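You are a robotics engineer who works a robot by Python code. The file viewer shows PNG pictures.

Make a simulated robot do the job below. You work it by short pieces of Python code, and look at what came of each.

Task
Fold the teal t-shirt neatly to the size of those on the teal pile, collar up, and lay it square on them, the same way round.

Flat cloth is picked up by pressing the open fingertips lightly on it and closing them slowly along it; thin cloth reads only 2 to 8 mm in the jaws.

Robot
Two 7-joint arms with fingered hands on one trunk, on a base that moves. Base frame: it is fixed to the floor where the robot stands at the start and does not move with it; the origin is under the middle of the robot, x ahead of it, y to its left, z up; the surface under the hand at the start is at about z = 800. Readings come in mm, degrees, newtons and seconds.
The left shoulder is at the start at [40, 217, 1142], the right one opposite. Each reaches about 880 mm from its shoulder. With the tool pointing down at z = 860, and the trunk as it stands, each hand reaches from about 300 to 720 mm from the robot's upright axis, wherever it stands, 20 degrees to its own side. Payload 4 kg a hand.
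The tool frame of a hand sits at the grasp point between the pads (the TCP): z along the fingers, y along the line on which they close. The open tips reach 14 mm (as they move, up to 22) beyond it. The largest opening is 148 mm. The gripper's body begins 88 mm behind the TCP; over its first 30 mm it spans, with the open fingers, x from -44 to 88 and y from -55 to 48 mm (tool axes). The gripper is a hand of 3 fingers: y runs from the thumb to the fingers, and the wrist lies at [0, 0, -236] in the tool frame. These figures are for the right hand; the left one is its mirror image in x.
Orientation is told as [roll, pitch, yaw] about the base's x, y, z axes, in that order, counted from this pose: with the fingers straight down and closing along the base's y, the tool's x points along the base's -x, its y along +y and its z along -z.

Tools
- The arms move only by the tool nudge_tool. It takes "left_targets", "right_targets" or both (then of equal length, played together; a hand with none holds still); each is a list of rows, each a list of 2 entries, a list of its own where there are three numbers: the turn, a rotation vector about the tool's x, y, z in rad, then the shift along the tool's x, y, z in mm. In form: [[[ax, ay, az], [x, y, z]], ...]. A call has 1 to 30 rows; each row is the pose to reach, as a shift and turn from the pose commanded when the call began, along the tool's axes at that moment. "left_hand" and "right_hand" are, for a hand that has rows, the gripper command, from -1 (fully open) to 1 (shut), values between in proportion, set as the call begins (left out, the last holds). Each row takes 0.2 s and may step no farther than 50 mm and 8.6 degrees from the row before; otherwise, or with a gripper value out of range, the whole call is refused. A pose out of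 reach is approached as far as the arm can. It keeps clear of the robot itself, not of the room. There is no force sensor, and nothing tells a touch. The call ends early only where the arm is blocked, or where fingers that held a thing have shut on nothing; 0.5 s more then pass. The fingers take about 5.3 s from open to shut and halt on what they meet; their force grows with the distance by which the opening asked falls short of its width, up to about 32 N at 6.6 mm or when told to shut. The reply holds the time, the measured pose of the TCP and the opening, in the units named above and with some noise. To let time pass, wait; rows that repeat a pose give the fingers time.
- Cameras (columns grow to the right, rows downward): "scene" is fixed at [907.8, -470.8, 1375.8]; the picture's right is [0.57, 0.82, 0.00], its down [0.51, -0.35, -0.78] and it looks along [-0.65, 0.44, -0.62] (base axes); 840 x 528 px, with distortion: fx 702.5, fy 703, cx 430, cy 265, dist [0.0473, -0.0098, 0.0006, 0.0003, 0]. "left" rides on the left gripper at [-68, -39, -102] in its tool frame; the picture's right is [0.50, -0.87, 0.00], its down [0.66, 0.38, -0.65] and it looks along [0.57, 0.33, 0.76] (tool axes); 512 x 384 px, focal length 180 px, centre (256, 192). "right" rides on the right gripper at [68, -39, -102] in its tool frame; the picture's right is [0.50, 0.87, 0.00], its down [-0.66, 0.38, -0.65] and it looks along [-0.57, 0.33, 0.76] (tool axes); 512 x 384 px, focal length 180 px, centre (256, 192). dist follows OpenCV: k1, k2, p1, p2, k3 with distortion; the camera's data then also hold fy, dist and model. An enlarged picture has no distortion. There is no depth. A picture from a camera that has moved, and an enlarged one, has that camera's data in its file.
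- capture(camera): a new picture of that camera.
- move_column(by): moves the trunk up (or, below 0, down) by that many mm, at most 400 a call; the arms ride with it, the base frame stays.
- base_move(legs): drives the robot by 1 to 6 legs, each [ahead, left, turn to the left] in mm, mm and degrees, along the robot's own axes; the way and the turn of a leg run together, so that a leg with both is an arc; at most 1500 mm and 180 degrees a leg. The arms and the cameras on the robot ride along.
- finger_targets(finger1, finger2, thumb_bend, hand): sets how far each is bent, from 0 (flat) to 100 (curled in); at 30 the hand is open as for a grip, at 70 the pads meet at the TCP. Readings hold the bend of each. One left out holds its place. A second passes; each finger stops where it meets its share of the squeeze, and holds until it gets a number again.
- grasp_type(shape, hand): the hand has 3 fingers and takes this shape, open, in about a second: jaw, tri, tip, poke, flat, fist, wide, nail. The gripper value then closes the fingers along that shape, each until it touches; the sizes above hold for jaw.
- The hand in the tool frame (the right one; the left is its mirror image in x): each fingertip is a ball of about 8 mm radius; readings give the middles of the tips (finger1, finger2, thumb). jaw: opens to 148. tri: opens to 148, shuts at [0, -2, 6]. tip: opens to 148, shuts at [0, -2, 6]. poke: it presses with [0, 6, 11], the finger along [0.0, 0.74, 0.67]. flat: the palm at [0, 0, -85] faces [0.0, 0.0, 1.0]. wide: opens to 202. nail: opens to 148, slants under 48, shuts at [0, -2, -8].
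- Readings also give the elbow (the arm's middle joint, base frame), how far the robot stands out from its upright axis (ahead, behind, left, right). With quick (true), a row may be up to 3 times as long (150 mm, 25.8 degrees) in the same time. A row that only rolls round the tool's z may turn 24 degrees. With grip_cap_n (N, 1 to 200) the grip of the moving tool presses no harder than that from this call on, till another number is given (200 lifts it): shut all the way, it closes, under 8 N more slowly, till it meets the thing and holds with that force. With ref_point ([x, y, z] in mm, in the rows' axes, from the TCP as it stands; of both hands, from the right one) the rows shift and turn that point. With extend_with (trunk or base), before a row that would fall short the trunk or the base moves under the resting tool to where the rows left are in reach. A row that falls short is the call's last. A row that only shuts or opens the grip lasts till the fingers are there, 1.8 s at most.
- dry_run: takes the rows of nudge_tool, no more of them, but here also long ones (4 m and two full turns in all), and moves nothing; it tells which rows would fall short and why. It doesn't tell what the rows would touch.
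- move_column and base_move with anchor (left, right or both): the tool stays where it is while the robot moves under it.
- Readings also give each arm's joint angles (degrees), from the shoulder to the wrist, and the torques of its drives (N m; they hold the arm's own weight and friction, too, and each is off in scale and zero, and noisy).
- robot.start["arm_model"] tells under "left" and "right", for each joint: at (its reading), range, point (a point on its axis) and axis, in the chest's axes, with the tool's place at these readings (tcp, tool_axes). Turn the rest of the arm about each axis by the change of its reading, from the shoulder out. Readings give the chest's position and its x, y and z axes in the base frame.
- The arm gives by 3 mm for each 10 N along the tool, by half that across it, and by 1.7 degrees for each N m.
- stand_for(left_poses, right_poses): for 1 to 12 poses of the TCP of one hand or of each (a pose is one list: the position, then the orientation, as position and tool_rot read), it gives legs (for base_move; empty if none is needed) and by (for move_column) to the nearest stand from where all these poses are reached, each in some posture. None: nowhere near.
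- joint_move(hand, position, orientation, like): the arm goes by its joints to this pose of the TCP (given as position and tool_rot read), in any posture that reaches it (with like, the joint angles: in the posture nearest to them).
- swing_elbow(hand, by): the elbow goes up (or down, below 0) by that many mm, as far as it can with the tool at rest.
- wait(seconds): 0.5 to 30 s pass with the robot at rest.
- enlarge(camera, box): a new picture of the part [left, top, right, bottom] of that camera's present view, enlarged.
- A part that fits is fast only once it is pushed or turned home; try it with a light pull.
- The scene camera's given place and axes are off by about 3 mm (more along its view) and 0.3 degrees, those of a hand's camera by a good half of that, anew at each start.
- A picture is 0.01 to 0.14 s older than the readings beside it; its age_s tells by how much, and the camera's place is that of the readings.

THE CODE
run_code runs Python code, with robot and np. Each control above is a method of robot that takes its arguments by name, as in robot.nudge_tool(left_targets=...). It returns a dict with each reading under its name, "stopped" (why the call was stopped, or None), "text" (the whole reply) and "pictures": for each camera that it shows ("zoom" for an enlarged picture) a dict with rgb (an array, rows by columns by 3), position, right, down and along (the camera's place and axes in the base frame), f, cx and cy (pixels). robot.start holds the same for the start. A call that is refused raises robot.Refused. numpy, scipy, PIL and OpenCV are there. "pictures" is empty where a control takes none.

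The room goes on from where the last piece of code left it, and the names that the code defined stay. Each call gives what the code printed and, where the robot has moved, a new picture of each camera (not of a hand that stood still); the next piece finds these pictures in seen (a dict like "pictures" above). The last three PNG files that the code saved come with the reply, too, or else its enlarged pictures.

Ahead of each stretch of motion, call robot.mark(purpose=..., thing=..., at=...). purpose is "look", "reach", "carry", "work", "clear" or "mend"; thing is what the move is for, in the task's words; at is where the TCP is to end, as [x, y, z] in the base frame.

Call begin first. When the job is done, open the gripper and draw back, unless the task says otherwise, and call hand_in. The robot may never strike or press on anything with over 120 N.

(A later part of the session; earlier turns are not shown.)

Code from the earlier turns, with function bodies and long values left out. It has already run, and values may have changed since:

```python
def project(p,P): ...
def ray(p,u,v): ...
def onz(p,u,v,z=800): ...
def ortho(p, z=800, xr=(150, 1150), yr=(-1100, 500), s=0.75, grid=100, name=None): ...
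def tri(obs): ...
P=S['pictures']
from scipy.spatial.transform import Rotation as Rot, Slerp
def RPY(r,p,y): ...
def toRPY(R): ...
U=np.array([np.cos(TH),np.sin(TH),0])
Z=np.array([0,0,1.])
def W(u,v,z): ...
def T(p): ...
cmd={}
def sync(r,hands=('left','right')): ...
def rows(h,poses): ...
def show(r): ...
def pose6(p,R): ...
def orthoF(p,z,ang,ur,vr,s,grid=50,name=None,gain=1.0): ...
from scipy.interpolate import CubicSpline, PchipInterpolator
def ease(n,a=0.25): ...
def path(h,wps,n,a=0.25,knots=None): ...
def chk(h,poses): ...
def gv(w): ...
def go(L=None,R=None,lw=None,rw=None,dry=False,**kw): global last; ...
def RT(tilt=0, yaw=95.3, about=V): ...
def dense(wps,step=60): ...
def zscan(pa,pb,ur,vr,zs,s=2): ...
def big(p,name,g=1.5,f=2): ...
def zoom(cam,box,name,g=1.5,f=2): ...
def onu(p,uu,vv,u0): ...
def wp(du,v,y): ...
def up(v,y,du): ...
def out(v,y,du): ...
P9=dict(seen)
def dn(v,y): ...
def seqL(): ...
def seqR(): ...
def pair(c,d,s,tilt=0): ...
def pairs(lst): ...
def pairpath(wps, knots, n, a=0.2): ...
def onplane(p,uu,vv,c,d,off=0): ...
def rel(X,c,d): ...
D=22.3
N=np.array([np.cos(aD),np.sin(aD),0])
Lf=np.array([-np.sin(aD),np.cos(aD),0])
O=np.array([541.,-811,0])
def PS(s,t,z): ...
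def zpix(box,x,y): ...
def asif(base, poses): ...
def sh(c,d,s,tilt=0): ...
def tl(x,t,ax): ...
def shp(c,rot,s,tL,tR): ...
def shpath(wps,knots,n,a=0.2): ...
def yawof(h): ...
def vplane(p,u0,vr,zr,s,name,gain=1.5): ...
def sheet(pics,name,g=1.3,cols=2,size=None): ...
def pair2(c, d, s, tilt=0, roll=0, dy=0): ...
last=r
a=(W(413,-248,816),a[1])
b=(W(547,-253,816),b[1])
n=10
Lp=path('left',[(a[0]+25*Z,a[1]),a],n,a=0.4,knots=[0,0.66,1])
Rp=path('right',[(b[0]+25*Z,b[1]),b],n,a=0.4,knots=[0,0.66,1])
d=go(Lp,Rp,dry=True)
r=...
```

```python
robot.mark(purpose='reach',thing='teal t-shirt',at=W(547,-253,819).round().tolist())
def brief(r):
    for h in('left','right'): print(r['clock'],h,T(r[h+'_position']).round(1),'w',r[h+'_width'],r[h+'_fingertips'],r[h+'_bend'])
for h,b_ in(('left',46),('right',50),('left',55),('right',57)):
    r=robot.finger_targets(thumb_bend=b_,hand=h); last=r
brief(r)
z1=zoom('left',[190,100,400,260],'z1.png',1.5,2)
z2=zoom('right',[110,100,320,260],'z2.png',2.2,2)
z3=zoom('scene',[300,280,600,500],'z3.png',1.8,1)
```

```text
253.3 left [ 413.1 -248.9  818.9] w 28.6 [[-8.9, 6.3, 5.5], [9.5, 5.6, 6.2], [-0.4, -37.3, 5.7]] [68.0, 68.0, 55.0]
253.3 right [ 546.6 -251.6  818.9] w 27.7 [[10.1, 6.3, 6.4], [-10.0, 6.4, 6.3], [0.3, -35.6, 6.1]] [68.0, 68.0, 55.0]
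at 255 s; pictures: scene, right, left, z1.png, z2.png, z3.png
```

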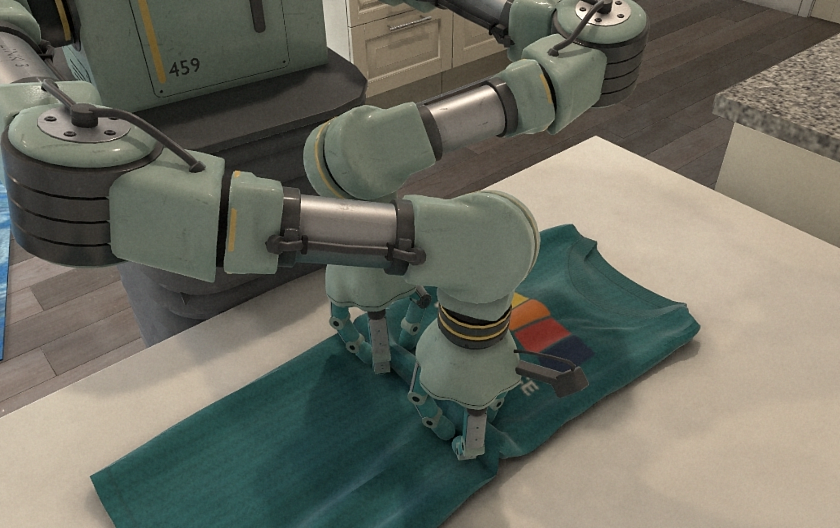

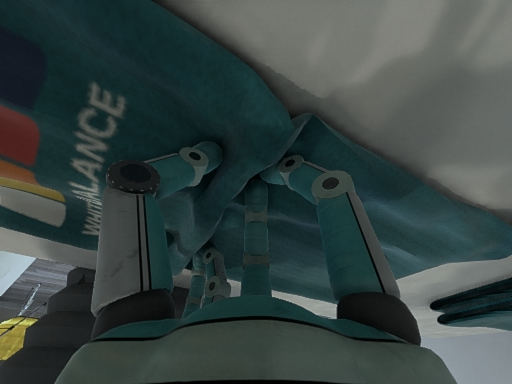

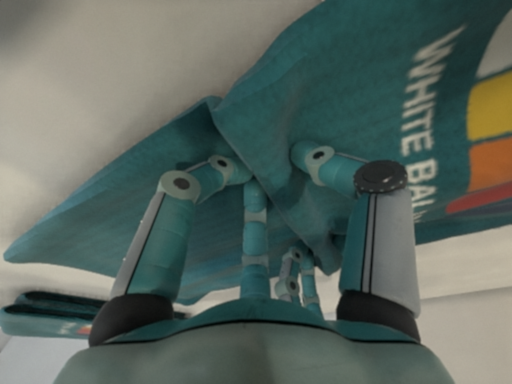

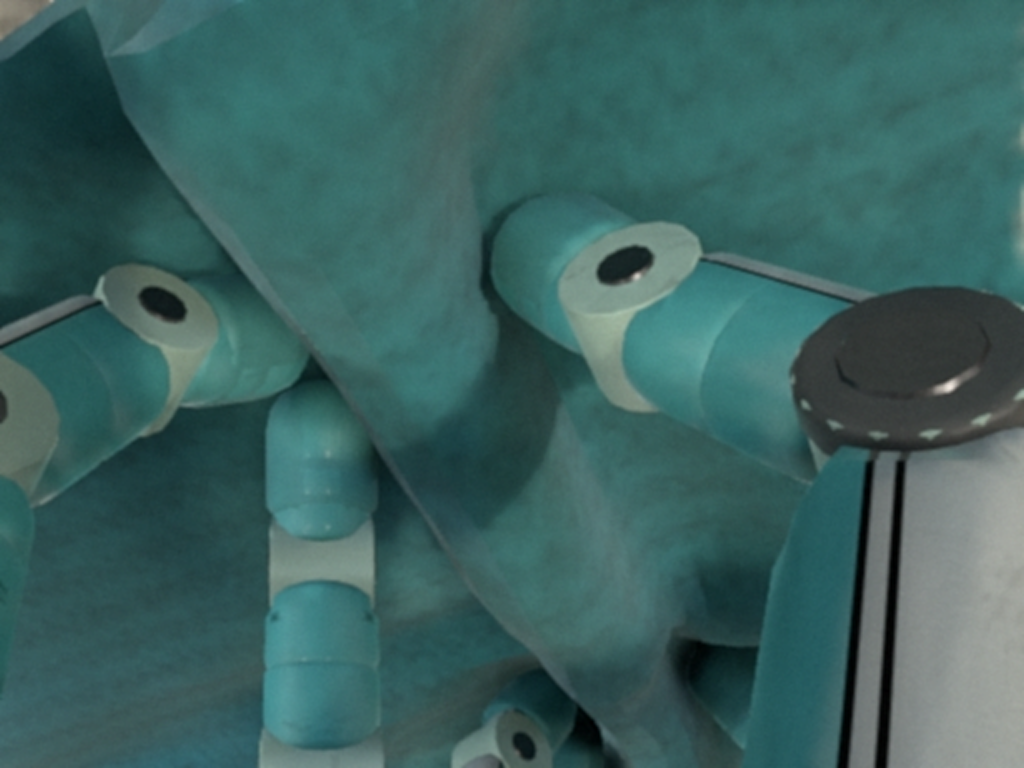

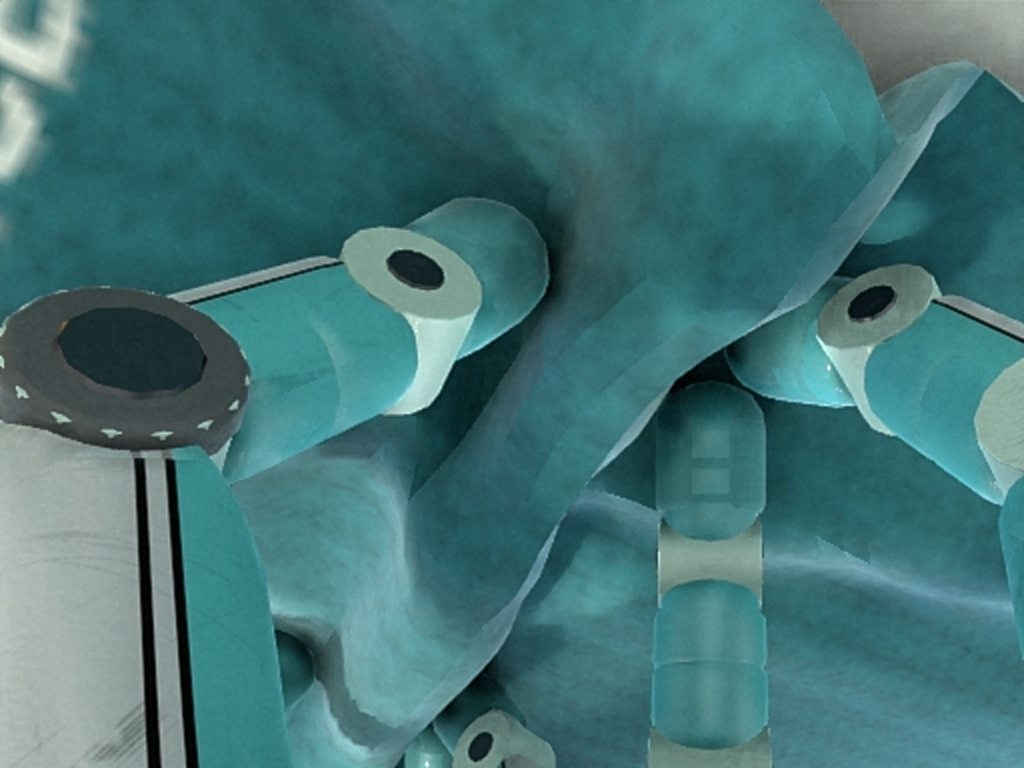

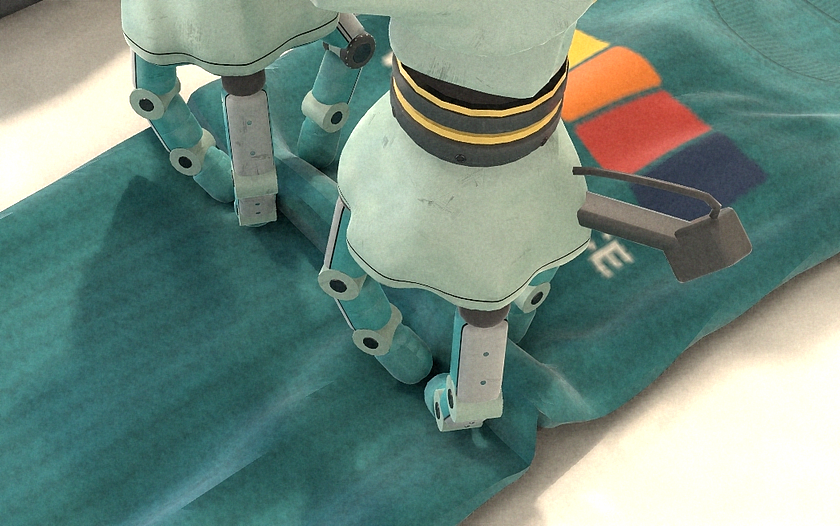

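```python
for h,b_ in(('left',64),('right',65)):
    r=robot.finger_targets(thumb_bend=b_,hand=h); last=r
brief(r)
for h in('left','right'):
    r=robot.finger_targets(finger1=72,finger2=72,thumb_bend=74,hand=h); last=r
brief(r)
z1=zoom('left',[170,80,380,240],'z1.png',1.5,2)
z2=zoom('right',[130,80,340,240],'z2.png',2.2,2)
z3=zoom('scene',[300,280,600,500],'z3.png',1.8,1)
```

```text
257.5 left [ 413.3 -248.5  819.4] w 14.8 [[-9.6, 6.7, 6.6], [9.5, 5.6, 6.2], [0.4, -21.6, 6.9]] [68.0, 68.0, 64.0]
257.5 right [ 546.5 -251.1  819.5] w 13.0 [[9.9, 6.8, 5.8], [-10.1, 6.8, 6.3], [-0.2, -19.7, 7.1]] [68.0, 68.0, 65.0]
259.3 left [ 413.3 -248.4  819.7] w 6.5 [[-6.9, 8.2, 6.0], [7.6, 7.5, 7.4], [0.4, -11.9, 6.9]] [69.0, 68.0, 69.0]
259.3 right [ 546.6 -250.9  819.8] w 7.2 [[6.5, 8.1, 6.1], [-8.2, 8.7, 5.9], [0.6, -12.3, 7.4]] [69.0, 68.0, 69.0]
at 261 s; pictures: scene, right, left, z1.png, z2.png, z3.png
```

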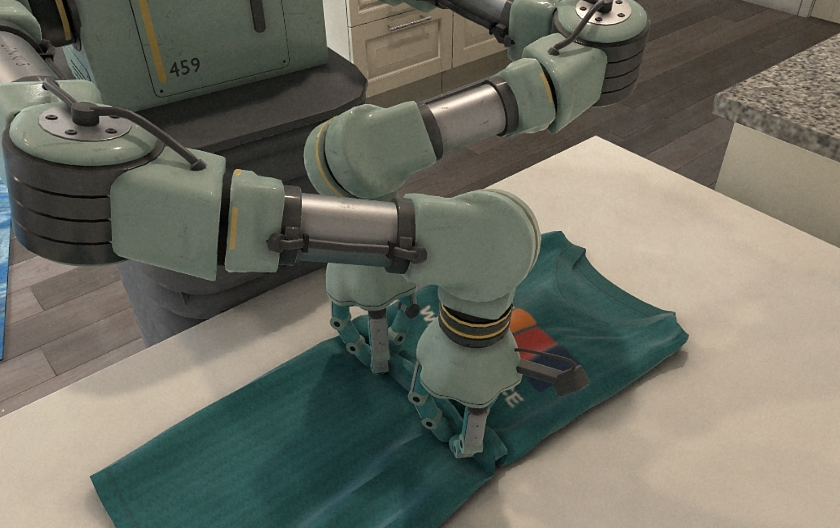

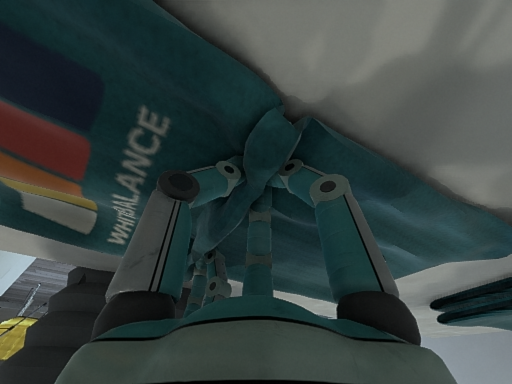

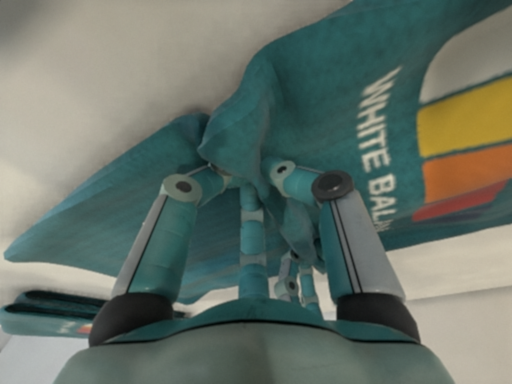

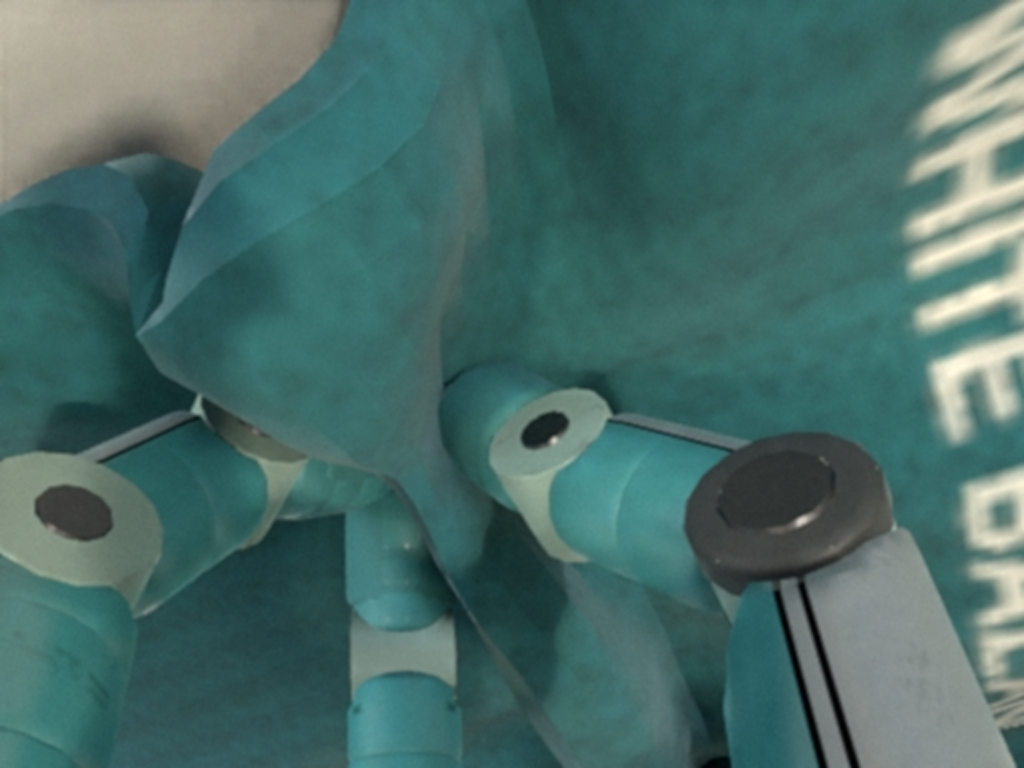

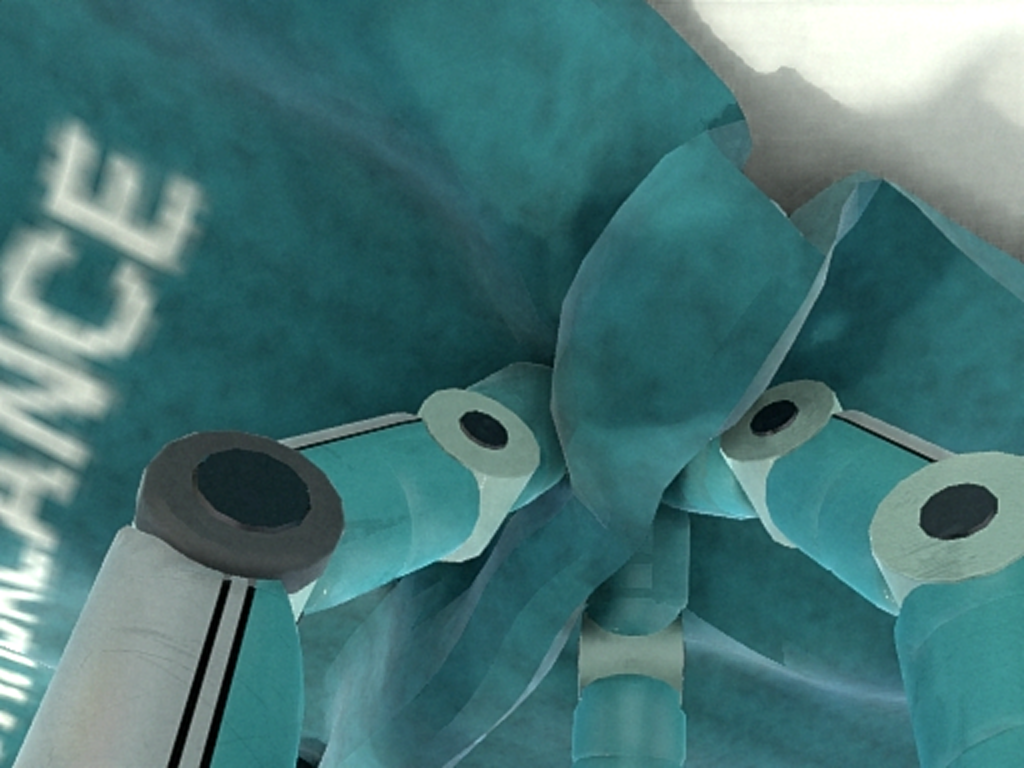

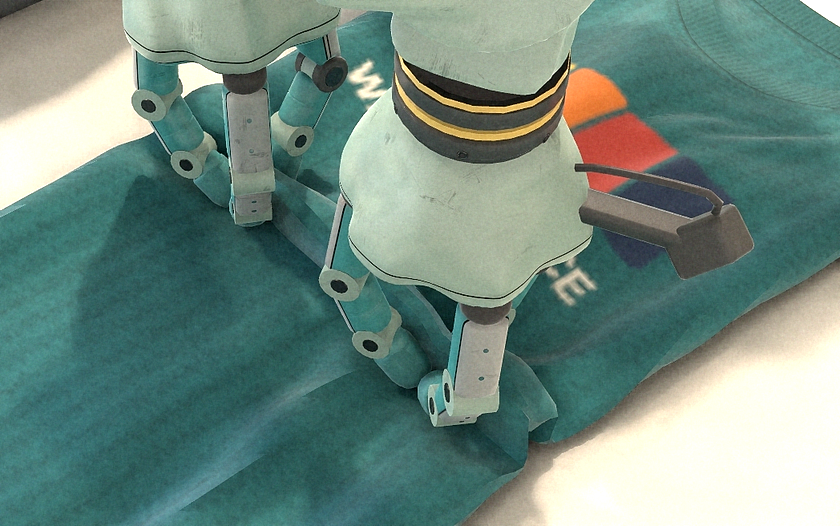

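```python
n=8
Lp=path('left',[(W(413,-248,910),cmd['left'][1])],n,a=0.35)
Rp=path('right',[(W(547,-253,910),cmd['right'][1])],n,a=0.35)
d=go(Lp,Rp,dry=True)
if 'every row is in reach' in d['text']:
    robot.mark(purpose='work',thing='teal t-shirt',at=Rp[-1][0].round().tolist())
    r=go(Lp,Rp)
    z3=zoom('scene',[300,280,680,520],'z3.png',2.0,1)
```

```text
{'left': (np.float64(18.1), np.float64(0.0)), 'right': (np.float64(18.1), np.float64(0.0))}
every row is in reach
left fingertips at the last pose, as now bent (base frame): [[428.0, -218.0, 904.0], [443.0, -216.0, 904.0], [433.0, -197.0, 903.0]]
right fingertips at the last pose, as now bent (base frame): [[574.0, -209.0, 904.0], [560.0, -211.0, 905.0], [565.0, -188.0, 904.0]]
t 267.5 stopped None base [27.4, -222.4, -0.0] chest [35.6, -223.6, 1142.0]
left [433.7, -209.3, 910.7] uvz [ 412.5 -248.5  910.7] [0.7, 4.4, -174.8] w 6.2 tips [[-6.9, 8.2, 6.0], [7.6, 7.5, 7.4], [0.4, -11.9, 6.9]] bend [69.0, 68.0, 69.0] 
   q [92.7, 17.0, -92.0, 116.9, -127.0, 107.0, 161.2] tq [18.03, 1.25, 6.18, 0.12, 0.32, 0.02, 0.06] elbow [428.0, 70.0, 1159.0]
right [567.1, -200.9, 910.7] uvz [ 546.1 -252.4  910.7] [0.7, -4.1, -174.5] w 7.0 tips [[7.0, 9.2, 6.2], [-8.2, 8.7, 5.9], [-0.8, -11.8, 7.3]] bend [69.0, 68.0, 69.0] 
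   q [96.2, 3.8, -99.8, 70.1, -110.5, 103.6, -63.1] tq [16.12, 0.85, 7.0, 0.59, 0.06, 0.42, 0.04] elbow [434.0, -435.0, 1177.0]
left meas-cmd [-0.4 -0.5  0.7]
right meas-cmd [-0.9  0.5  0.7]
at 268 s; pictures: scene, right, left, z3.png
```

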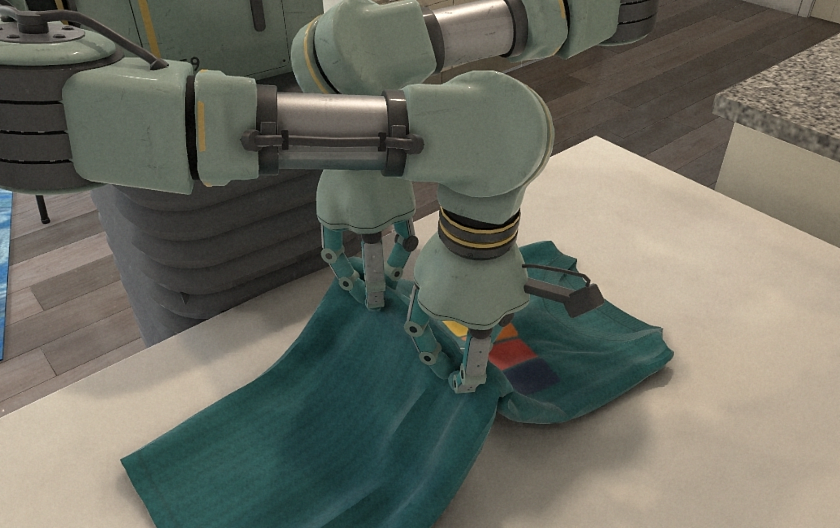

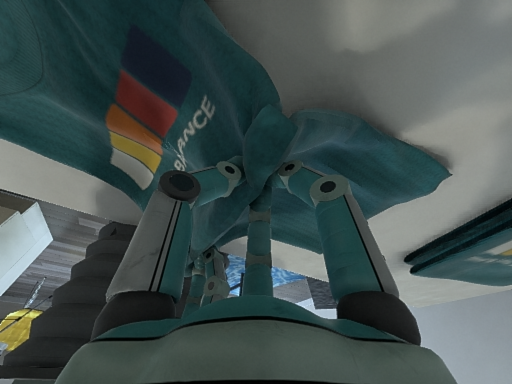

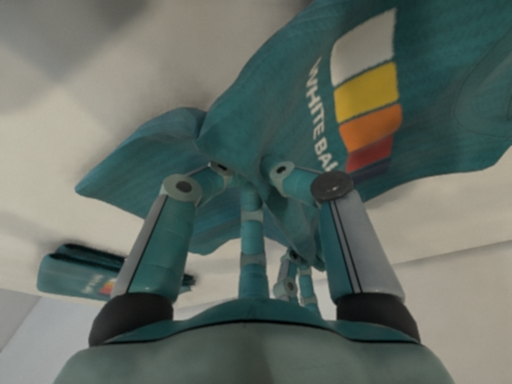

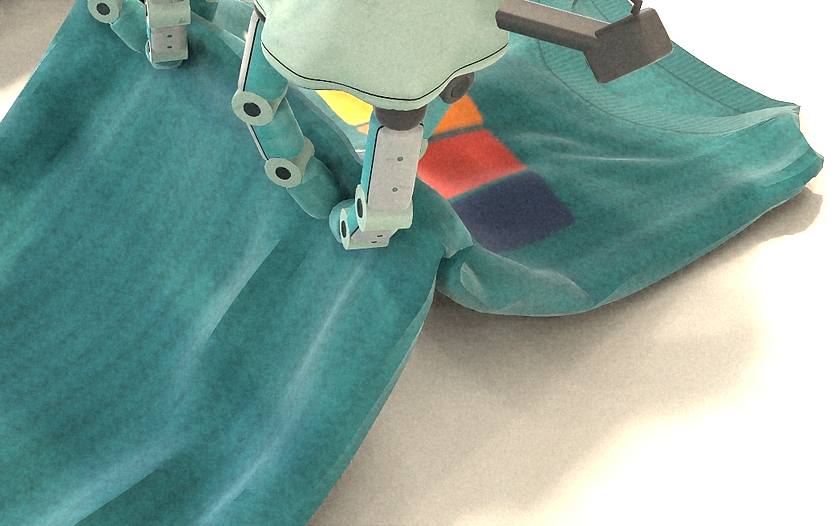

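```python
def pp2(wps,knots,n,a=0.2):
    # wps: (centre, heading, half spacing, tilt, roll, dy); first one is the present state
    A=np.array([list(w[0])+list(w[1:]) for w in wps],float)
    s=np.clip(ease(n,a),0,1); B=PchipInterpolator(knots,A)(s)
    q=[pair2(b[:3],*b[3:]) for b in B]; return [x for x,y in q],[y for x,y in q]
c0=(cmd['left'][0]+cmd['right'][0])/2; dl=cmd['left'][0]-cmd['right'][0]
d0=np.degrees(np.arctan2(dl[1],dl[0]))%360-90; print(T(c0),d0,np.linalg.norm(dl)/2)
dd=95.3-d0
def fixyaw(Lp,Rp,dd):
    Rz=Rot.from_euler('z',dd,degrees=True).as_matrix()
    return [(p,Rz@R_) for p,R_ in Lp],[(p,Rz@R_) for p,R_ in Rp]
Lp,Rp=pp2([(c0,d0,67,-0.8,4,0),(c0+170*Z,d0,67,0,5,0),(c0+255*Z,d0-8,67,0,6,0),(c0+305*Z,57,67,0,7,0)],[0,0.38,0.66,1],26,0.15)
Lp,Rp=fixyaw(Lp,Rp,dd)
d=go(Lp,Rp,dry=True)
if 'every row is in reach' in d['text']:
    robot.mark(purpose='work',thing='teal t-shirt',at=Rp[-1][0].round().tolist())
    r=go(Lp,Rp)
```

```text
[ 480.  -250.5  910. ] 93.16308914624275 67.0466255675854
{'left': (np.float64(21.8), np.float64(4.3)), 'right': (np.float64(21.8), np.float64(4.3))}
every row is in reach
left fingertips at the last pose, as now bent (base frame): [[434.0, -172.0, 1209.0], [446.0, -180.0, 1210.0], [450.0, -159.0, 1209.0]]
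right fingertips at the last pose, as now bent (base frame): [[556.0, -253.0, 1209.0], [543.0, -246.0, 1211.0], [561.0, -231.0, 1209.0]]
t 274.0 stopped None base [27.4, -222.4, -0.0] chest [35.2, -223.4, 1142.0]
left [443.0, -167.9, 1215.9] uvz [ 425.6 -208.1 1215.9] [-0.1, 7.1, 149.3] w 5.9 tips [[-5.4, 7.4, 5.3], [8.8, 7.7, 7.1], [0.4, -11.9, 6.9]] bend [69.0, 68.0, 69.0] 
   q [128.3, 21.9, -84.2, 94.9, -101.4, 125.1, 94.1] tq [15.65, 0.45, 4.38, -2.96, 0.11, -0.05, 0.06] elbow [343.0, 101.0, 1362.0]
right [555.4, -241.6, 1215.7] uvz [ 530.7 -291.9 1215.7] [0.0, -7.0, 149.4] w 6.8 tips [[8.1, 8.2, 6.1], [-6.7, 9.1, 5.8], [-0.8, -11.8, 7.3]] bend [68.0, 69.0, 69.0] 
   q [127.1, 1.0, -106.3, 44.2, -99.1, 138.4, -67.0] tq [13.78, 3.08, 4.26, -1.23, 0.17, 0.19, 0.09] elbow [366.0, -418.0, 1357.0]
left meas-cmd [-1.9  0.7  0.9]
right meas-cmd [-1.9 -0.   0.7]
at 274 s; pictures: scene, right, left
```

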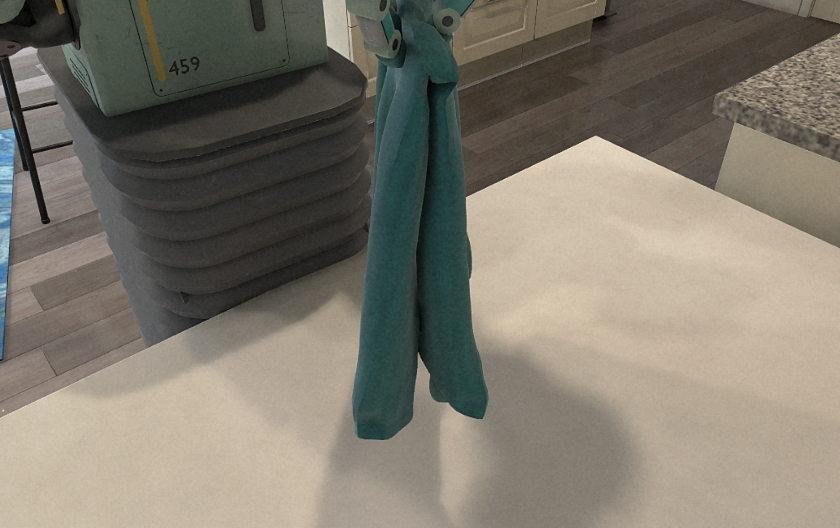

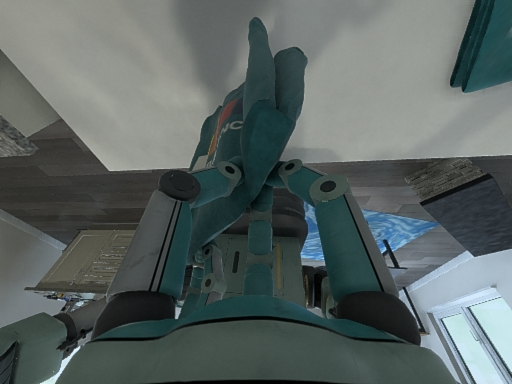

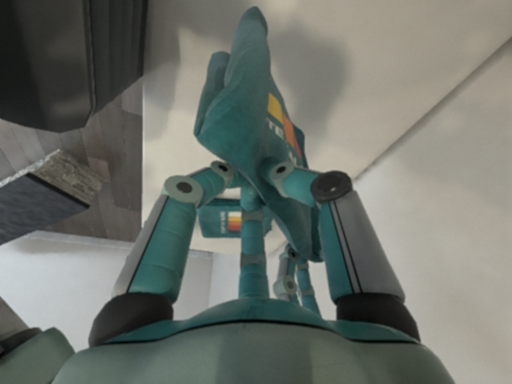

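```python
P27={c:robot.capture(camera=c)['pictures'][c] for c in('scene','left','right')}
c1=(cmd['left'][0]+cmd['right'][0])/2
Lp,Rp=pp2([(c1,57,67,0,7,0),(W(495,-250,1232),17,67,10,7,0)],[0,1],14,0.35)
Lp,Rp=fixyaw(Lp,Rp,dd)
d=go(Lp,Rp,dry=True)
if 'every row is in reach' in d['text']:
    robot.mark(purpose='carry',thing='teal t-shirt',at=Rp[-1][0].round().tolist())
    r=go(Lp,Rp)
```

```text
{'left': (np.float64(6.9), np.float64(4.5)), 'right': (np.float64(4.4), np.float64(4.5))}
every row is in reach
left fingertips at the last pose, as now bent (base frame): [[486.0, -136.0, 1225.0], [491.0, -150.0, 1226.0], [507.0, -135.0, 1228.0]]
right fingertips at the last pose, as now bent (base frame): [[530.0, -277.0, 1224.0], [524.0, -263.0, 1226.0], [546.0, -263.0, 1228.0]]
t 279.0 stopped None base [27.4, -222.4, -0.0] chest [35.0, -223.8, 1141.2]
left [494.6, -139.5, 1233.3] uvz [ 479.6 -184.6 1233.3] [-10.2, 7.1, 107.8] w 5.8 tips [[-5.4, 7.4, 5.3], [8.8, 7.7, 7.1], [0.4, -11.9, 6.9]] bend [69.0, 68.0, 69.0] 
   q [132.0, 24.0, -91.2, 88.7, -102.8, 121.1, 44.7] tq [15.9, -0.52, 4.61, -3.09, 0.07, -0.25, 0.06] elbow [327.0, 113.0, 1373.0]
right [533.5, -267.9, 1232.5] uvz [ 506.5 -316.  1232.5] [-9.9, -7.1, 110.6] w 6.8 tips [[8.1, 8.2, 6.1], [-6.8, 9.1, 5.7], [-0.8, -11.8, 7.3]] bend [68.0, 69.0, 69.0] 
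   q [125.3, 17.5, -86.8, 73.5, -104.5, 123.4, -0.5] tq [13.76, 0.09, 6.38, -1.47, -0.08, 0.09, -0.02] elbow [360.0, -522.0, 1350.0]
left meas-cmd [-1.8 -0.4  1.3]
right meas-cmd [-2.1 -0.6  0.5]
at 279 s; pictures: scene, right, left
```

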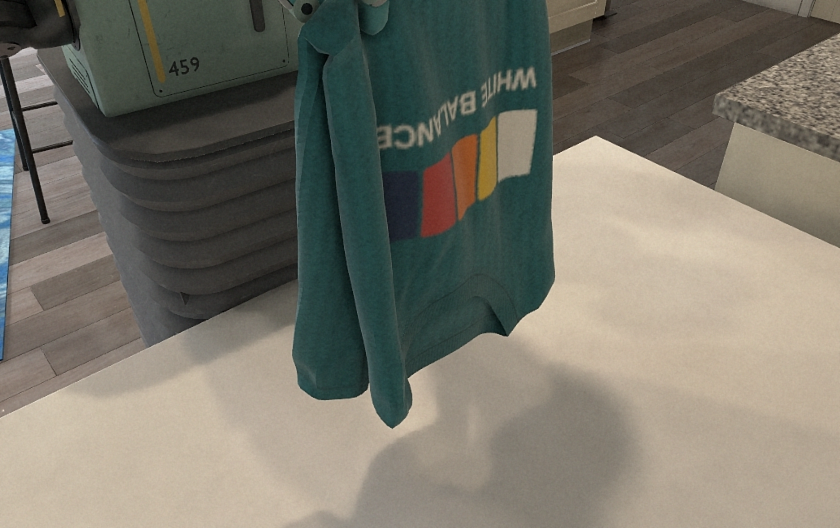

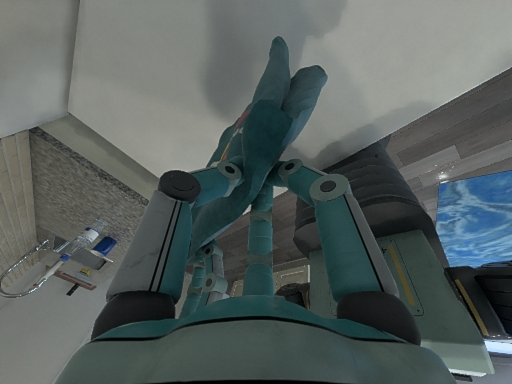

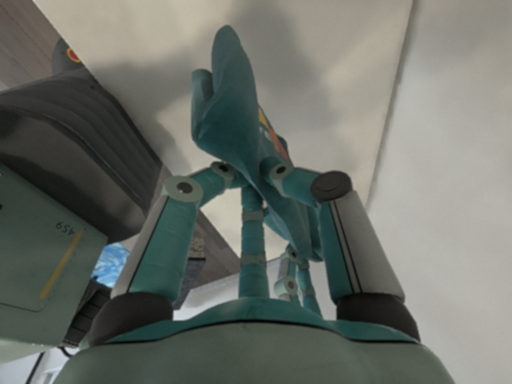

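```python
P28={c:robot.capture(camera=c)['pictures'][c] for c in('scene','left','right')}
cH=(np.array(last['left_position'])+np.array(last['right_position']))/2
fH=np.array([np.cos(np.radians(17)),np.sin(np.radians(17)),0]); lH=np.array([-fH[1],fH[0],0])
def relH(X): X=np.asarray(X)-cH; return np.array([X@fH,X@lH,X[2]]).round()
z1=zoom('scene',[240,0,640,440],'z1.png',1.8,1)
z2=zoom('left',[150,0,350,200],'z2.png',1.6,2)
z3=zoom('right',[170,0,370,200],'z3.png',2.2,2)
print(z1['rgb'].shape,z2['rgb'].shape,z3['rgb'].shape)
for nm,obs in [('collar R',[(P28['scene'],393,428),(P28['right'],279,37)]),('collar L',[(P28['scene'],553,285),(P28['left'],226,26)]),('hem R',[(P28['scene'],312,398),(P28['right'],322,68)])]:
    X,e=tri(obs); print(nm,relH(X),e)
```

```text
(526, 840, 3) (384, 512, 3) (384, 512, 3)
collar R [  58. -113. -297.] [array([ 0.8, -0.2]), array([ 0.4, -0.2])]
collar L [  57.  134. -316.] [array([-0.2, -0. ]), array([ 0. , -0.2])]
hem R [ -32. -119. -323.] [array([-1.5,  0.2]), array([-0.7,  0.2])]
at 279 s; pictures: z1.png, z2.png, z3.png
```

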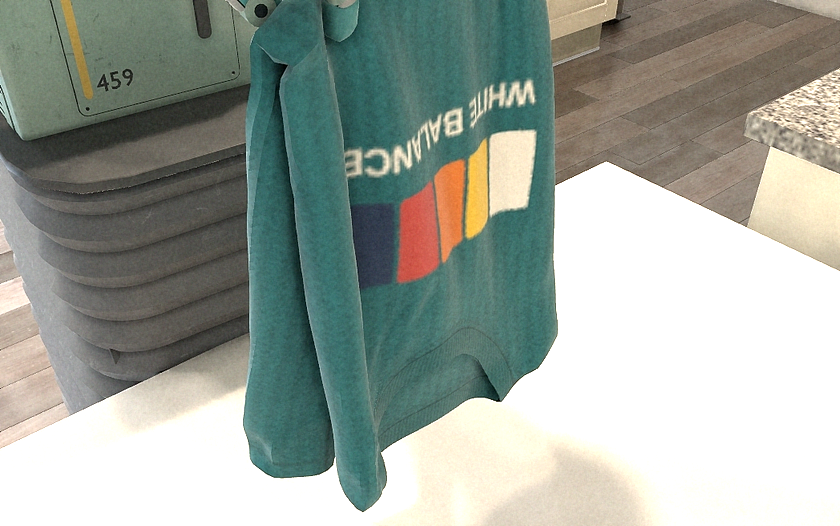

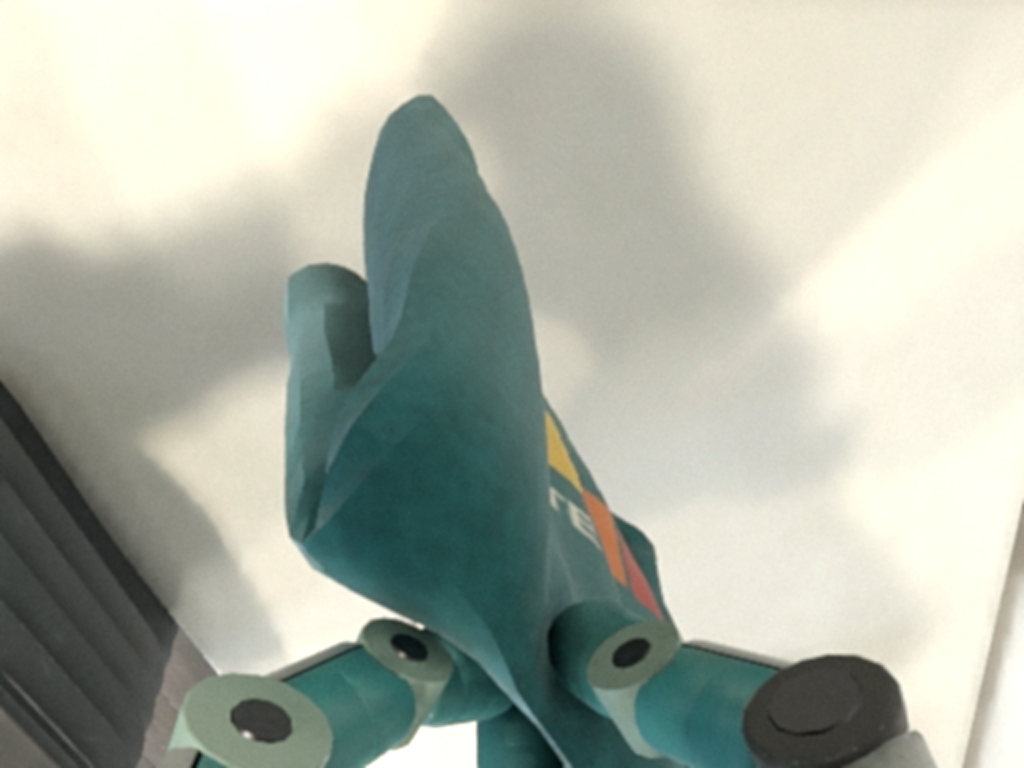

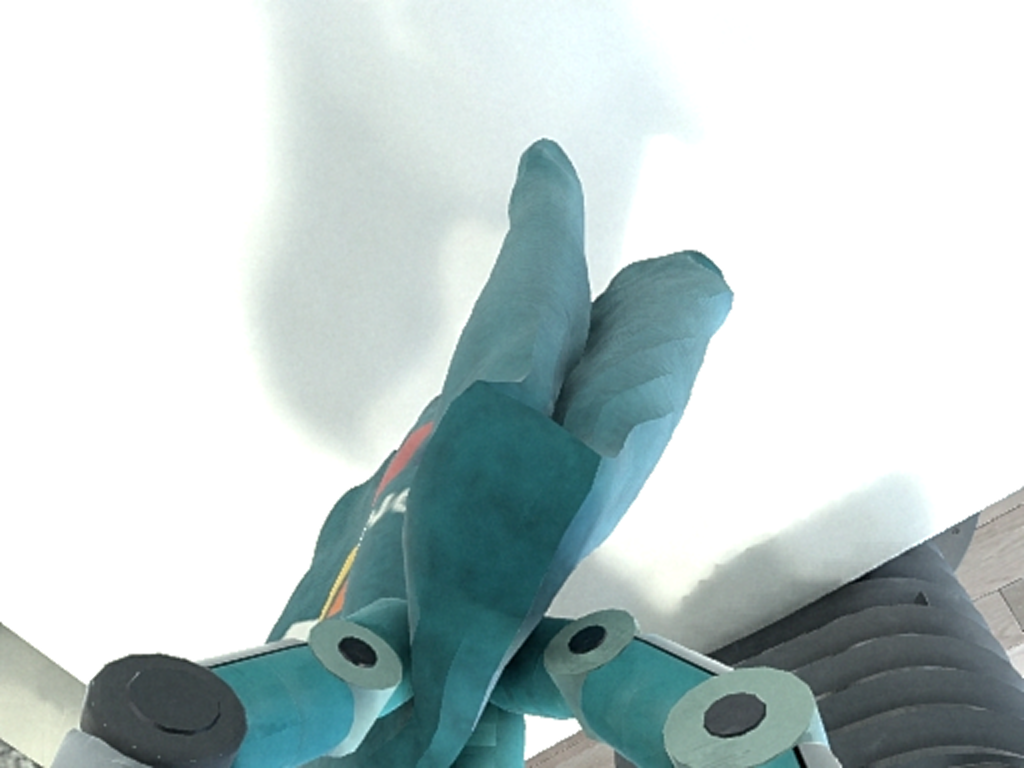

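```python
def ont(p,px,py,t0):
    d=ray(p,px,py); o=np.array(p['position']); return relH(o+d*(t0-(o-cH)@lH)/(d@lH))
def onzH(p,px,py,z0):
    d=ray(p,px,py); o=np.array(p['position']); return relH(o+d*(cH[2]+z0-o[2])/d[2])
print('tipL',[ont(P28['scene'],508,336,t) for t in (70,80,90)])
print('hemL',[onzH(P28['left'],199,69,z) for z in (-315,-330)],[onzH(P28['left'],211,71,z) for z in (-315,-330)])
print('hemR flap',[ont(P28['scene'],368,392,t) for t in (-115,-95)])
def poseP(s,z,tilt,t=0,roll=7,hs=67,dD=0):
    a,b=pair2(PS(s,t,z),D+dD,hs,tilt,roll,0); return a,b
for base in [(95,-780,5.3),(82,-800,11)]:
  for te in (45,60):
    wp=[(200,1235,55),(360,1215,66),(350,1160,66),(250,1105,66),(150,1020,62),(70,935,(62+te)/2),(25,865,te)]
    q=[poseP(*w) for w in wp]
    Lp=asif(base,[a for a,b in q]); Rp=asif(base,[b for a,b in q])
    print(base,te); d=go(Lp,Rp,dry=True)
```

```text
tipL [array([  47.,   70., -345.]), array([  41.,   80., -356.]), array([  36.,   90., -367.])]
hemL [array([ -21.,  109., -315.]), array([ -23.,  108., -330.])] [array([  -4.,   96., -315.]), array([  -5.,   94., -330.])]
hemR flap [array([  34., -115., -271.]), array([  14.,  -95., -304.])]
(95, -780, 5.3) 45
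{'left': (np.float64(161.2), np.float64(45.0)), 'right': (np.float64(161.2), np.float64(45.0))}
right hand would fall short: row 5, 6, 7 (row 5: joint 5 at its end (1 is at the shoulder); short by 29.0 mm and 1.0 degrees; another posture of the arm reaches the last pose; with extend_with the robot looks for a place from which the rows are in reach)
left fingertips at the last pose, as now bent (base frame): [[471.0, -219.0, 855.0], [475.0, -233.0, 856.0], [486.0, -220.0, 869.0]]
right fingertips at the last pose, as now bent (base frame): [[513.0, -358.0, 855.0], [507.0, -345.0, 855.0], [524.0, -346.0, 869.0]]
(95, -780, 5.3) 60
{'left': (np.float64(161.2), np.float64(45.0)), 'right': (np.float64(161.2), np.float64(45.0))}
left hand would fall short: row 7 (row 7: the arm would meet the robot's body; short by 29.0 mm and 0.0 degrees; another posture of the arm reaches the last pose; with extend_with the robot looks for a place from which the rows are in reach)
right hand would fall short: row 5, 6, 7 (row 5: joint 5 at its end (1 is at the shoulder); short by 29.0 mm and 1.0 degrees; another posture of the arm reaches the last pose; with extend_with the robot looks for a place from which the rows are in reach)
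left fingertips at the last pose, as now bent (base frame): [[473.0, -218.0, 856.0], [477.0, -232.0, 856.0], [485.0, -221.0, 873.0]]
right fingertips at the last pose, as now bent (base frame): [[516.0, -357.0, 855.0], [510.0, -345.0, 855.0], [523.0, -347.0, 872.0]]
(82, -800, 11) 45
{'left': (np.float64(179.7), np.float64(45.6)), 'right': (np.float64(169.6), np.float64(45.6))}
right hand would fall short: row 5, 6, 7 (row 5: joint 5 at its end (1 is at the shoulder); short by 44.0 mm and 1.0 degrees; another posture of the arm reaches the last pose; with extend_with the robot looks for a place from which the rows are in reach)
left fingertips at the last pose, as now bent (base frame): [[486.0, -245.0, 856.0], [488.0, -260.0, 856.0], [501.0, -249.0, 870.0]]
right fingertips at the last pose, as now bent (base frame): [[514.0, -388.0, 854.0], [509.0, -375.0, 855.0], [526.0, -378.0, 869.0]]
(82, -800, 11) 60
{'left': (np.float64(179.7), np.float64(45.6)), 'right': (np.float64(169.6), np.float64(45.6))}
left hand would fall short: row 7 (row 7: the arm would meet the robot's body; short by 51.0 mm and 0.0 degrees; another posture of the arm reaches the last pose; with extend_with the robot looks for a place from which the rows are in reach)
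right hand would fall short: row 5, 6, 7 (row 5: joint 5 at its end (1 is at the shoulder); short by 44.0 mm and 1.0 degrees; another posture of the arm reaches the last pose; with extend_with the robot looks for a place from which the rows are in reach)
left fingertips at the last pose, as now bent (base frame): [[488.0, -245.0, 856.0], [490.0, -260.0, 856.0], [499.0, -249.0, 873.0]]
right fingertips at the last pose, as now bent (base frame): [[517.0, -388.0, 855.0], [512.0, -375.0, 855.0], [525.0, -378.0, 872.0]]
at 279 s; pictures: scene
```

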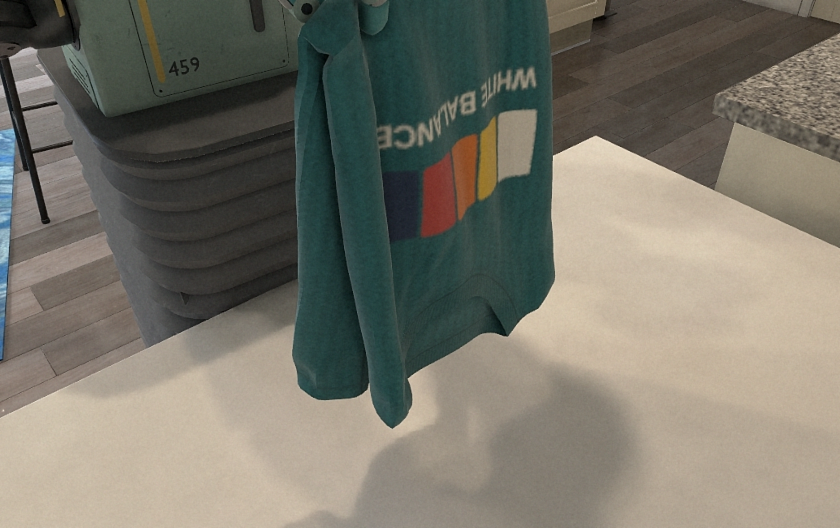

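```python
import re
def dry(Lp,Rp):
    r=robot.dry_run(left_targets=rows('left',Lp),right_targets=rows('right',Rp)); t=r['text']
    if 'every row is in reach' in t: return 'OK'
    return ' | '.join(re.sub(r'\(1 is at the shoulder\)|; another posture.*|; with extend.*','',l) for l in t.split('\n') if 'fall short' in l)
am=robot.start['arm_model']
for h in('left','right'):
    print(h,[j['range'] for j in (am[h]['joints'] if 'joints' in am[h] else [])] or am[h])
def test(base,dz,tl,roll=7):
    wp=[(200,1235,tl[0]-10),(360,1215,tl[0]),(350,1160,tl[0]),(250,1105,tl[1]),(150,1020,tl[2]),(70,935,tl[3]),(25,865,tl[4])]
    q=[poseP(s,z-dz,t,roll=roll) for s,z,t in wp]
    return dry(asif(base,[a for a,b in q]),asif(base,[b for a,b in q]))
for base in [(95,-780,5.3),(101,-850,5.3),(89,-720,5.3)]:
  for dz in(-100,0,100):
    for tl in[(66,60,52,46,45),(60,50,42,35,32)]:
        print(base,dz,tl,test(base,dz,tl))
```

```text
left {'at': [115.05, 18.08, -94.39, 91.18, -103.8, 113.78, -54.63], 'range': [[-66.0, 170.0], [-23.0, 147.0], [-147.0, 147.0], [2.0, 144.0], [-164.0, 164.0], [-164.0, 164.0], [-172.0, 172.0]], 'point': [[35.2, 147.8, 0.8], [35.2, 218.0, 0.7], [129.4, 252.0, 45.2], [358.5, 303.0, 150.8], [410.7, 226.9, 168.0], [466.4, 46.7, 178.5], [466.8, 46.7, 123.5]], 'axis': [[0.0, -1.0, 0.0012], [-0.4272, 0.0011, 0.9042], [-0.8596, -0.3108, -0.4057], [0.4044, 0.0716, -0.9118], [-0.2946, 0.954, -0.0557], [0.4972, 0.7072, 0.5027], [-0.0071, 0.0015, 1.0]], 'slides': [False, False, False, False, False, False, False], 'tcp': [468.1, 46.4, -57.2], 'tool_axes': [[-1.0, -0.0007, -0.0071], [-0.0007, 1.0, -0.0015], [0.0071, -0.0015, -1.0]]}
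right {'at': [102.96, 59.83, -70.05, 125.85, -121.88, 143.27, 105.23], 'range': [[-66.0, 170.0], [-23.0, 147.0], [-147.0, 147.0], [2.0, 144.0], [-164.0, 164.0], [-164.0, 164.0], [-172.0, 172.0]], 'point': [[35.2, -145.0, 1.2], [35.2, -215.1, 1.2], [88.8, -309.9, 13.9], [235.3, -516.6, 59.1], [285.7, -450.3, 102.3], [340.8, -282.2, 168.7], [341.3, -282.3, 113.7]], 'axis': [[0.0, -1.0, 0.0012], [0.2284, -0.0012, -0.9736], [0.4893, -0.8644, 0.1159], [-0.5019, -0.1705, 0.8479], [0.2915, 0.8897, 0.3514], [-0.2234, 0.8344, -0.5038], [0.0085, -0.0021, -1.0]], 'slides': [False, False, False, False, False, False, False], 'tcp': [342.8, -282.7, -67.0], 'tool_axes': [[-1.0, -0.0002, -0.0085], [-0.0002, 1.0, -0.0021], [0.0085, -0.0021, -1.0]]}
(95, -780, 5.3) -100 (66, 60, 52, 46, 45) OK
(95, -780, 5.3) -100 (60, 50, 42, 35, 32) right hand would fall short: row 2 (row 2: the arm is stretched; short by 7.0 mm and 0.0 degrees
(95, -780, 5.3) 0 (66, 60, 52, 46, 45) right hand would fall short: row 7 (row 7: joint 5 at its end ; short by 61.0 mm and 0.0 degrees
(95, -780, 5.3) 0 (60, 50, 42, 35, 32) OK
(95, -780, 5.3) 100 (66, 60, 52, 46, 45) right hand would fall short: row 6, 7 (row 6: joint 5 at its end ; short by 114.0 mm and 6.0 degrees
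(95, -780, 5.3) 100 (60, 50, 42, 35, 32) OK
(101, -850, 5.3) -100 (66, 60, 52, 46, 45) OK
(101, -850, 5.3) -100 (60, 50, 42, 35, 32) right hand would fall short: row 2, 3 (row 2: the arm is stretched; short by 31.0 mm and 2.0 degrees
(101, -850, 5.3) 0 (66, 60, 52, 46, 45) right hand would fall short: row 7 (row 7: joint 5 at its end ; short by 80.0 mm and 0.0 degrees
(101, -850, 5.3) 0 (60, 50, 42, 35, 32) OK
(101, -850, 5.3) 100 (66, 60, 52, 46, 45) left hand would fall short: row 6, 7 (row 6: joint 3, 5 at its end ; short by 69.0 mm and 3.0 degrees | right hand would fall short: row 5, 6, 7 (row 5: joint 5 at its end ; short by 44.0 mm and 3.0 degrees
(101, -850, 5.3) 100 (60, 50, 42, 35, 32) right hand would fall short: row 7 (row 7: joint 5 at its end ; short by 20.0 mm and 1.0 degrees
(89, -720, 5.3) -100 (66, 60, 52, 46, 45) OK
(89, -720, 5.3) -100 (60, 50, 42, 35, 32) OK
(89, -720, 5.3) 0 (66, 60, 52, 46, 45) right hand would fall short: row 7 (row 7: joint 5 at its end ; short by 11.0 mm and 0.0 degrees
(89, -720, 5.3) 0 (60, 50, 42, 35, 32) OK
(89, -720, 5.3) 100 (66, 60, 52, 46, 45) right hand would fall short: row 6, 7 (row 6: joint 5 at its end ; short by 29.0 mm and 1.0 degrees
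(89, -720, 5.3) 100 (60, 50, 42, 35, 32) OK
at 279 s; pictures: scene
```

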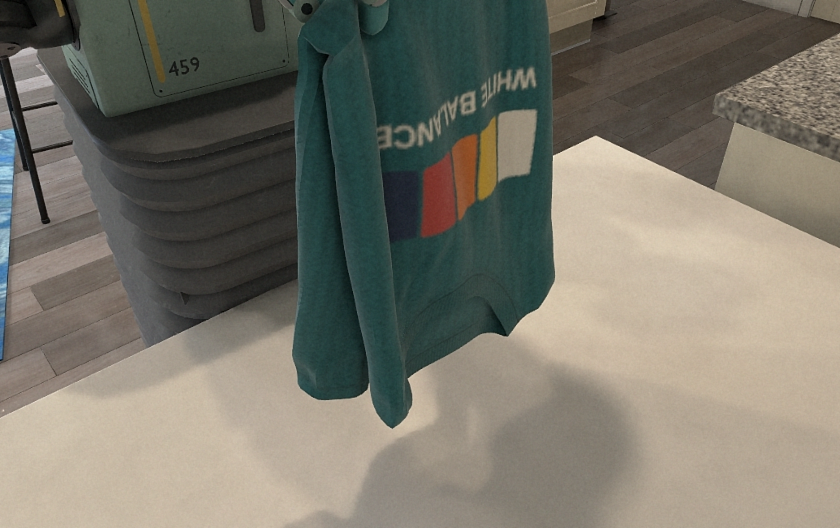

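```python
def test(base,dz,tl,roll=7):
    wp=[(200,1235,tl[0]-10),(360,1215,tl[0]),(350,1160,tl[0]),(250,1105,tl[1]),(150,1020,tl[2]),(70,935,tl[3]),(25,865,tl[4]),(-25,868,tl[4]-3),(-30,930,tl[4]-12),(-10,1050,15)]
    q=[poseP(s,z-dz,t,roll=roll) for s,z,t in wp]
    return dry(asif(base,[a for a,b in q]),asif(base,[b for a,b in q]))
b0=np.array([27.4,-222.4,0]); print('u of base now',b0@U)
def stand(v,u=None,hd=5.3):
    p=W(b0@U if u is None else u,v,0); return (round(p[0],1),round(p[1],1),hd)
print(T([95,-780,0]),T([89,-720,0]))
for v_,u_,hd in [(-725,22,5.3),(-680,22,5.3),(-630,22,5.3),(-680,7,5.3),(-680,7,0),(-725,7,0),(-780,7,0)]:
  for dz in(-50,0):
    for tl in[(66,62,56,52,52),(64,58,50,45,43)]:
        print(v_,u_,hd,dz,tl,test(stand(v_,u_,hd),dz,tl))
```

```text
u of base now 6.739638082142252
[  22.54478812 -785.44047039    0.        ] [  22.11267518 -725.14276498    0.        ]
-725 22 5.3 -50 (66, 62, 56, 52, 52) right hand would fall short: row 7, 8, 9 (row 7: joint 5 at its end ; short by 26.0 mm and 0.0 degrees
-725 22 5.3 -50 (64, 58, 50, 45, 43) OK
-725 22 5.3 0 (66, 62, 56, 52, 52) right hand would fall short: row 7, 8, 9 (row 7: joint 5 at its end ; short by 72.0 mm and 0.0 degrees
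-725 22 5.3 0 (64, 58, 50, 45, 43) OK
-680 22 5.3 -50 (66, 62, 56, 52, 52) right hand would fall short: row 9 (row 9: joint 4 at its end ; short by 63.0 mm and 9.0 degrees
-680 22 5.3 -50 (64, 58, 50, 45, 43) OK
-680 22 5.3 0 (66, 62, 56, 52, 52) left hand would fall short: row 8 (row 8: joint 2, 5 at its end ; short by 16.0 mm and 1.0 degrees
-680 22 5.3 0 (64, 58, 50, 45, 43) OK
-630 22 5.3 -50 (66, 62, 56, 52, 52) left hand would fall short: row 7, 8 (row 7: joint 2, 5 at its end ; short by 5.0 mm and 0.0 degrees
-630 22 5.3 -50 (64, 58, 50, 45, 43) OK
-630 22 5.3 0 (66, 62, 56, 52, 52) left hand would fall short: row 7, 8, 9 (row 7: joint 2, 5 at its end ; short by 31.0 mm and 0.0 degrees
-630 22 5.3 0 (64, 58, 50, 45, 43) OK
-680 7 5.3 -50 (66, 62, 56, 52, 52) OK
-680 7 5.3 -50 (64, 58, 50, 45, 43) OK
-680 7 5.3 0 (66, 62, 56, 52, 52) OK
-680 7 5.3 0 (64, 58, 50, 45, 43) OK
-680 7 0 -50 (66, 62, 56, 52, 52) OK
-680 7 0 -50 (64, 58, 50, 45, 43) OK
-680 7 0 0 (66, 62, 56, 52, 52) OK
-680 7 0 0 (64, 58, 50, 45, 43) OK
-725 7 0 -50 (66, 62, 56, 52, 52) OK
-725 7 0 -50 (64, 58, 50, 45, 43) OK
-725 7 0 0 (66, 62, 56, 52, 52) right hand would fall short: row 7, 8 (row 7: joint 5 at its end ; short by 40.0 mm and 0.0 degrees
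-725 7 0 0 (64, 58, 50, 45, 43) OK
-780 7 0 -50 (66, 62, 56, 52, 52) right hand would fall short: row 7, 8 (row 7: joint 5 at its end ; short by 51.0 mm and 0.0 degrees
-780 7 0 -50 (64, 58, 50, 45, 43) right hand would fall short: row 2 (row 2: the arm is stretched; short by 7.0 mm and 0.0 degrees
-780 7 0 0 (66, 62, 56, 52, 52) right hand would fall short: row 6, 7, 8, 9 (row 6: joint 5 at its end ; short by 15.0 mm and 0.0 degrees
-780 7 0 0 (64, 58, 50, 45, 43) right hand would fall short: row 7, 8 (row 7: joint 5 at its end ; short by 9.0 mm and 0.0 degrees
at 279 s; pictures: scene
```

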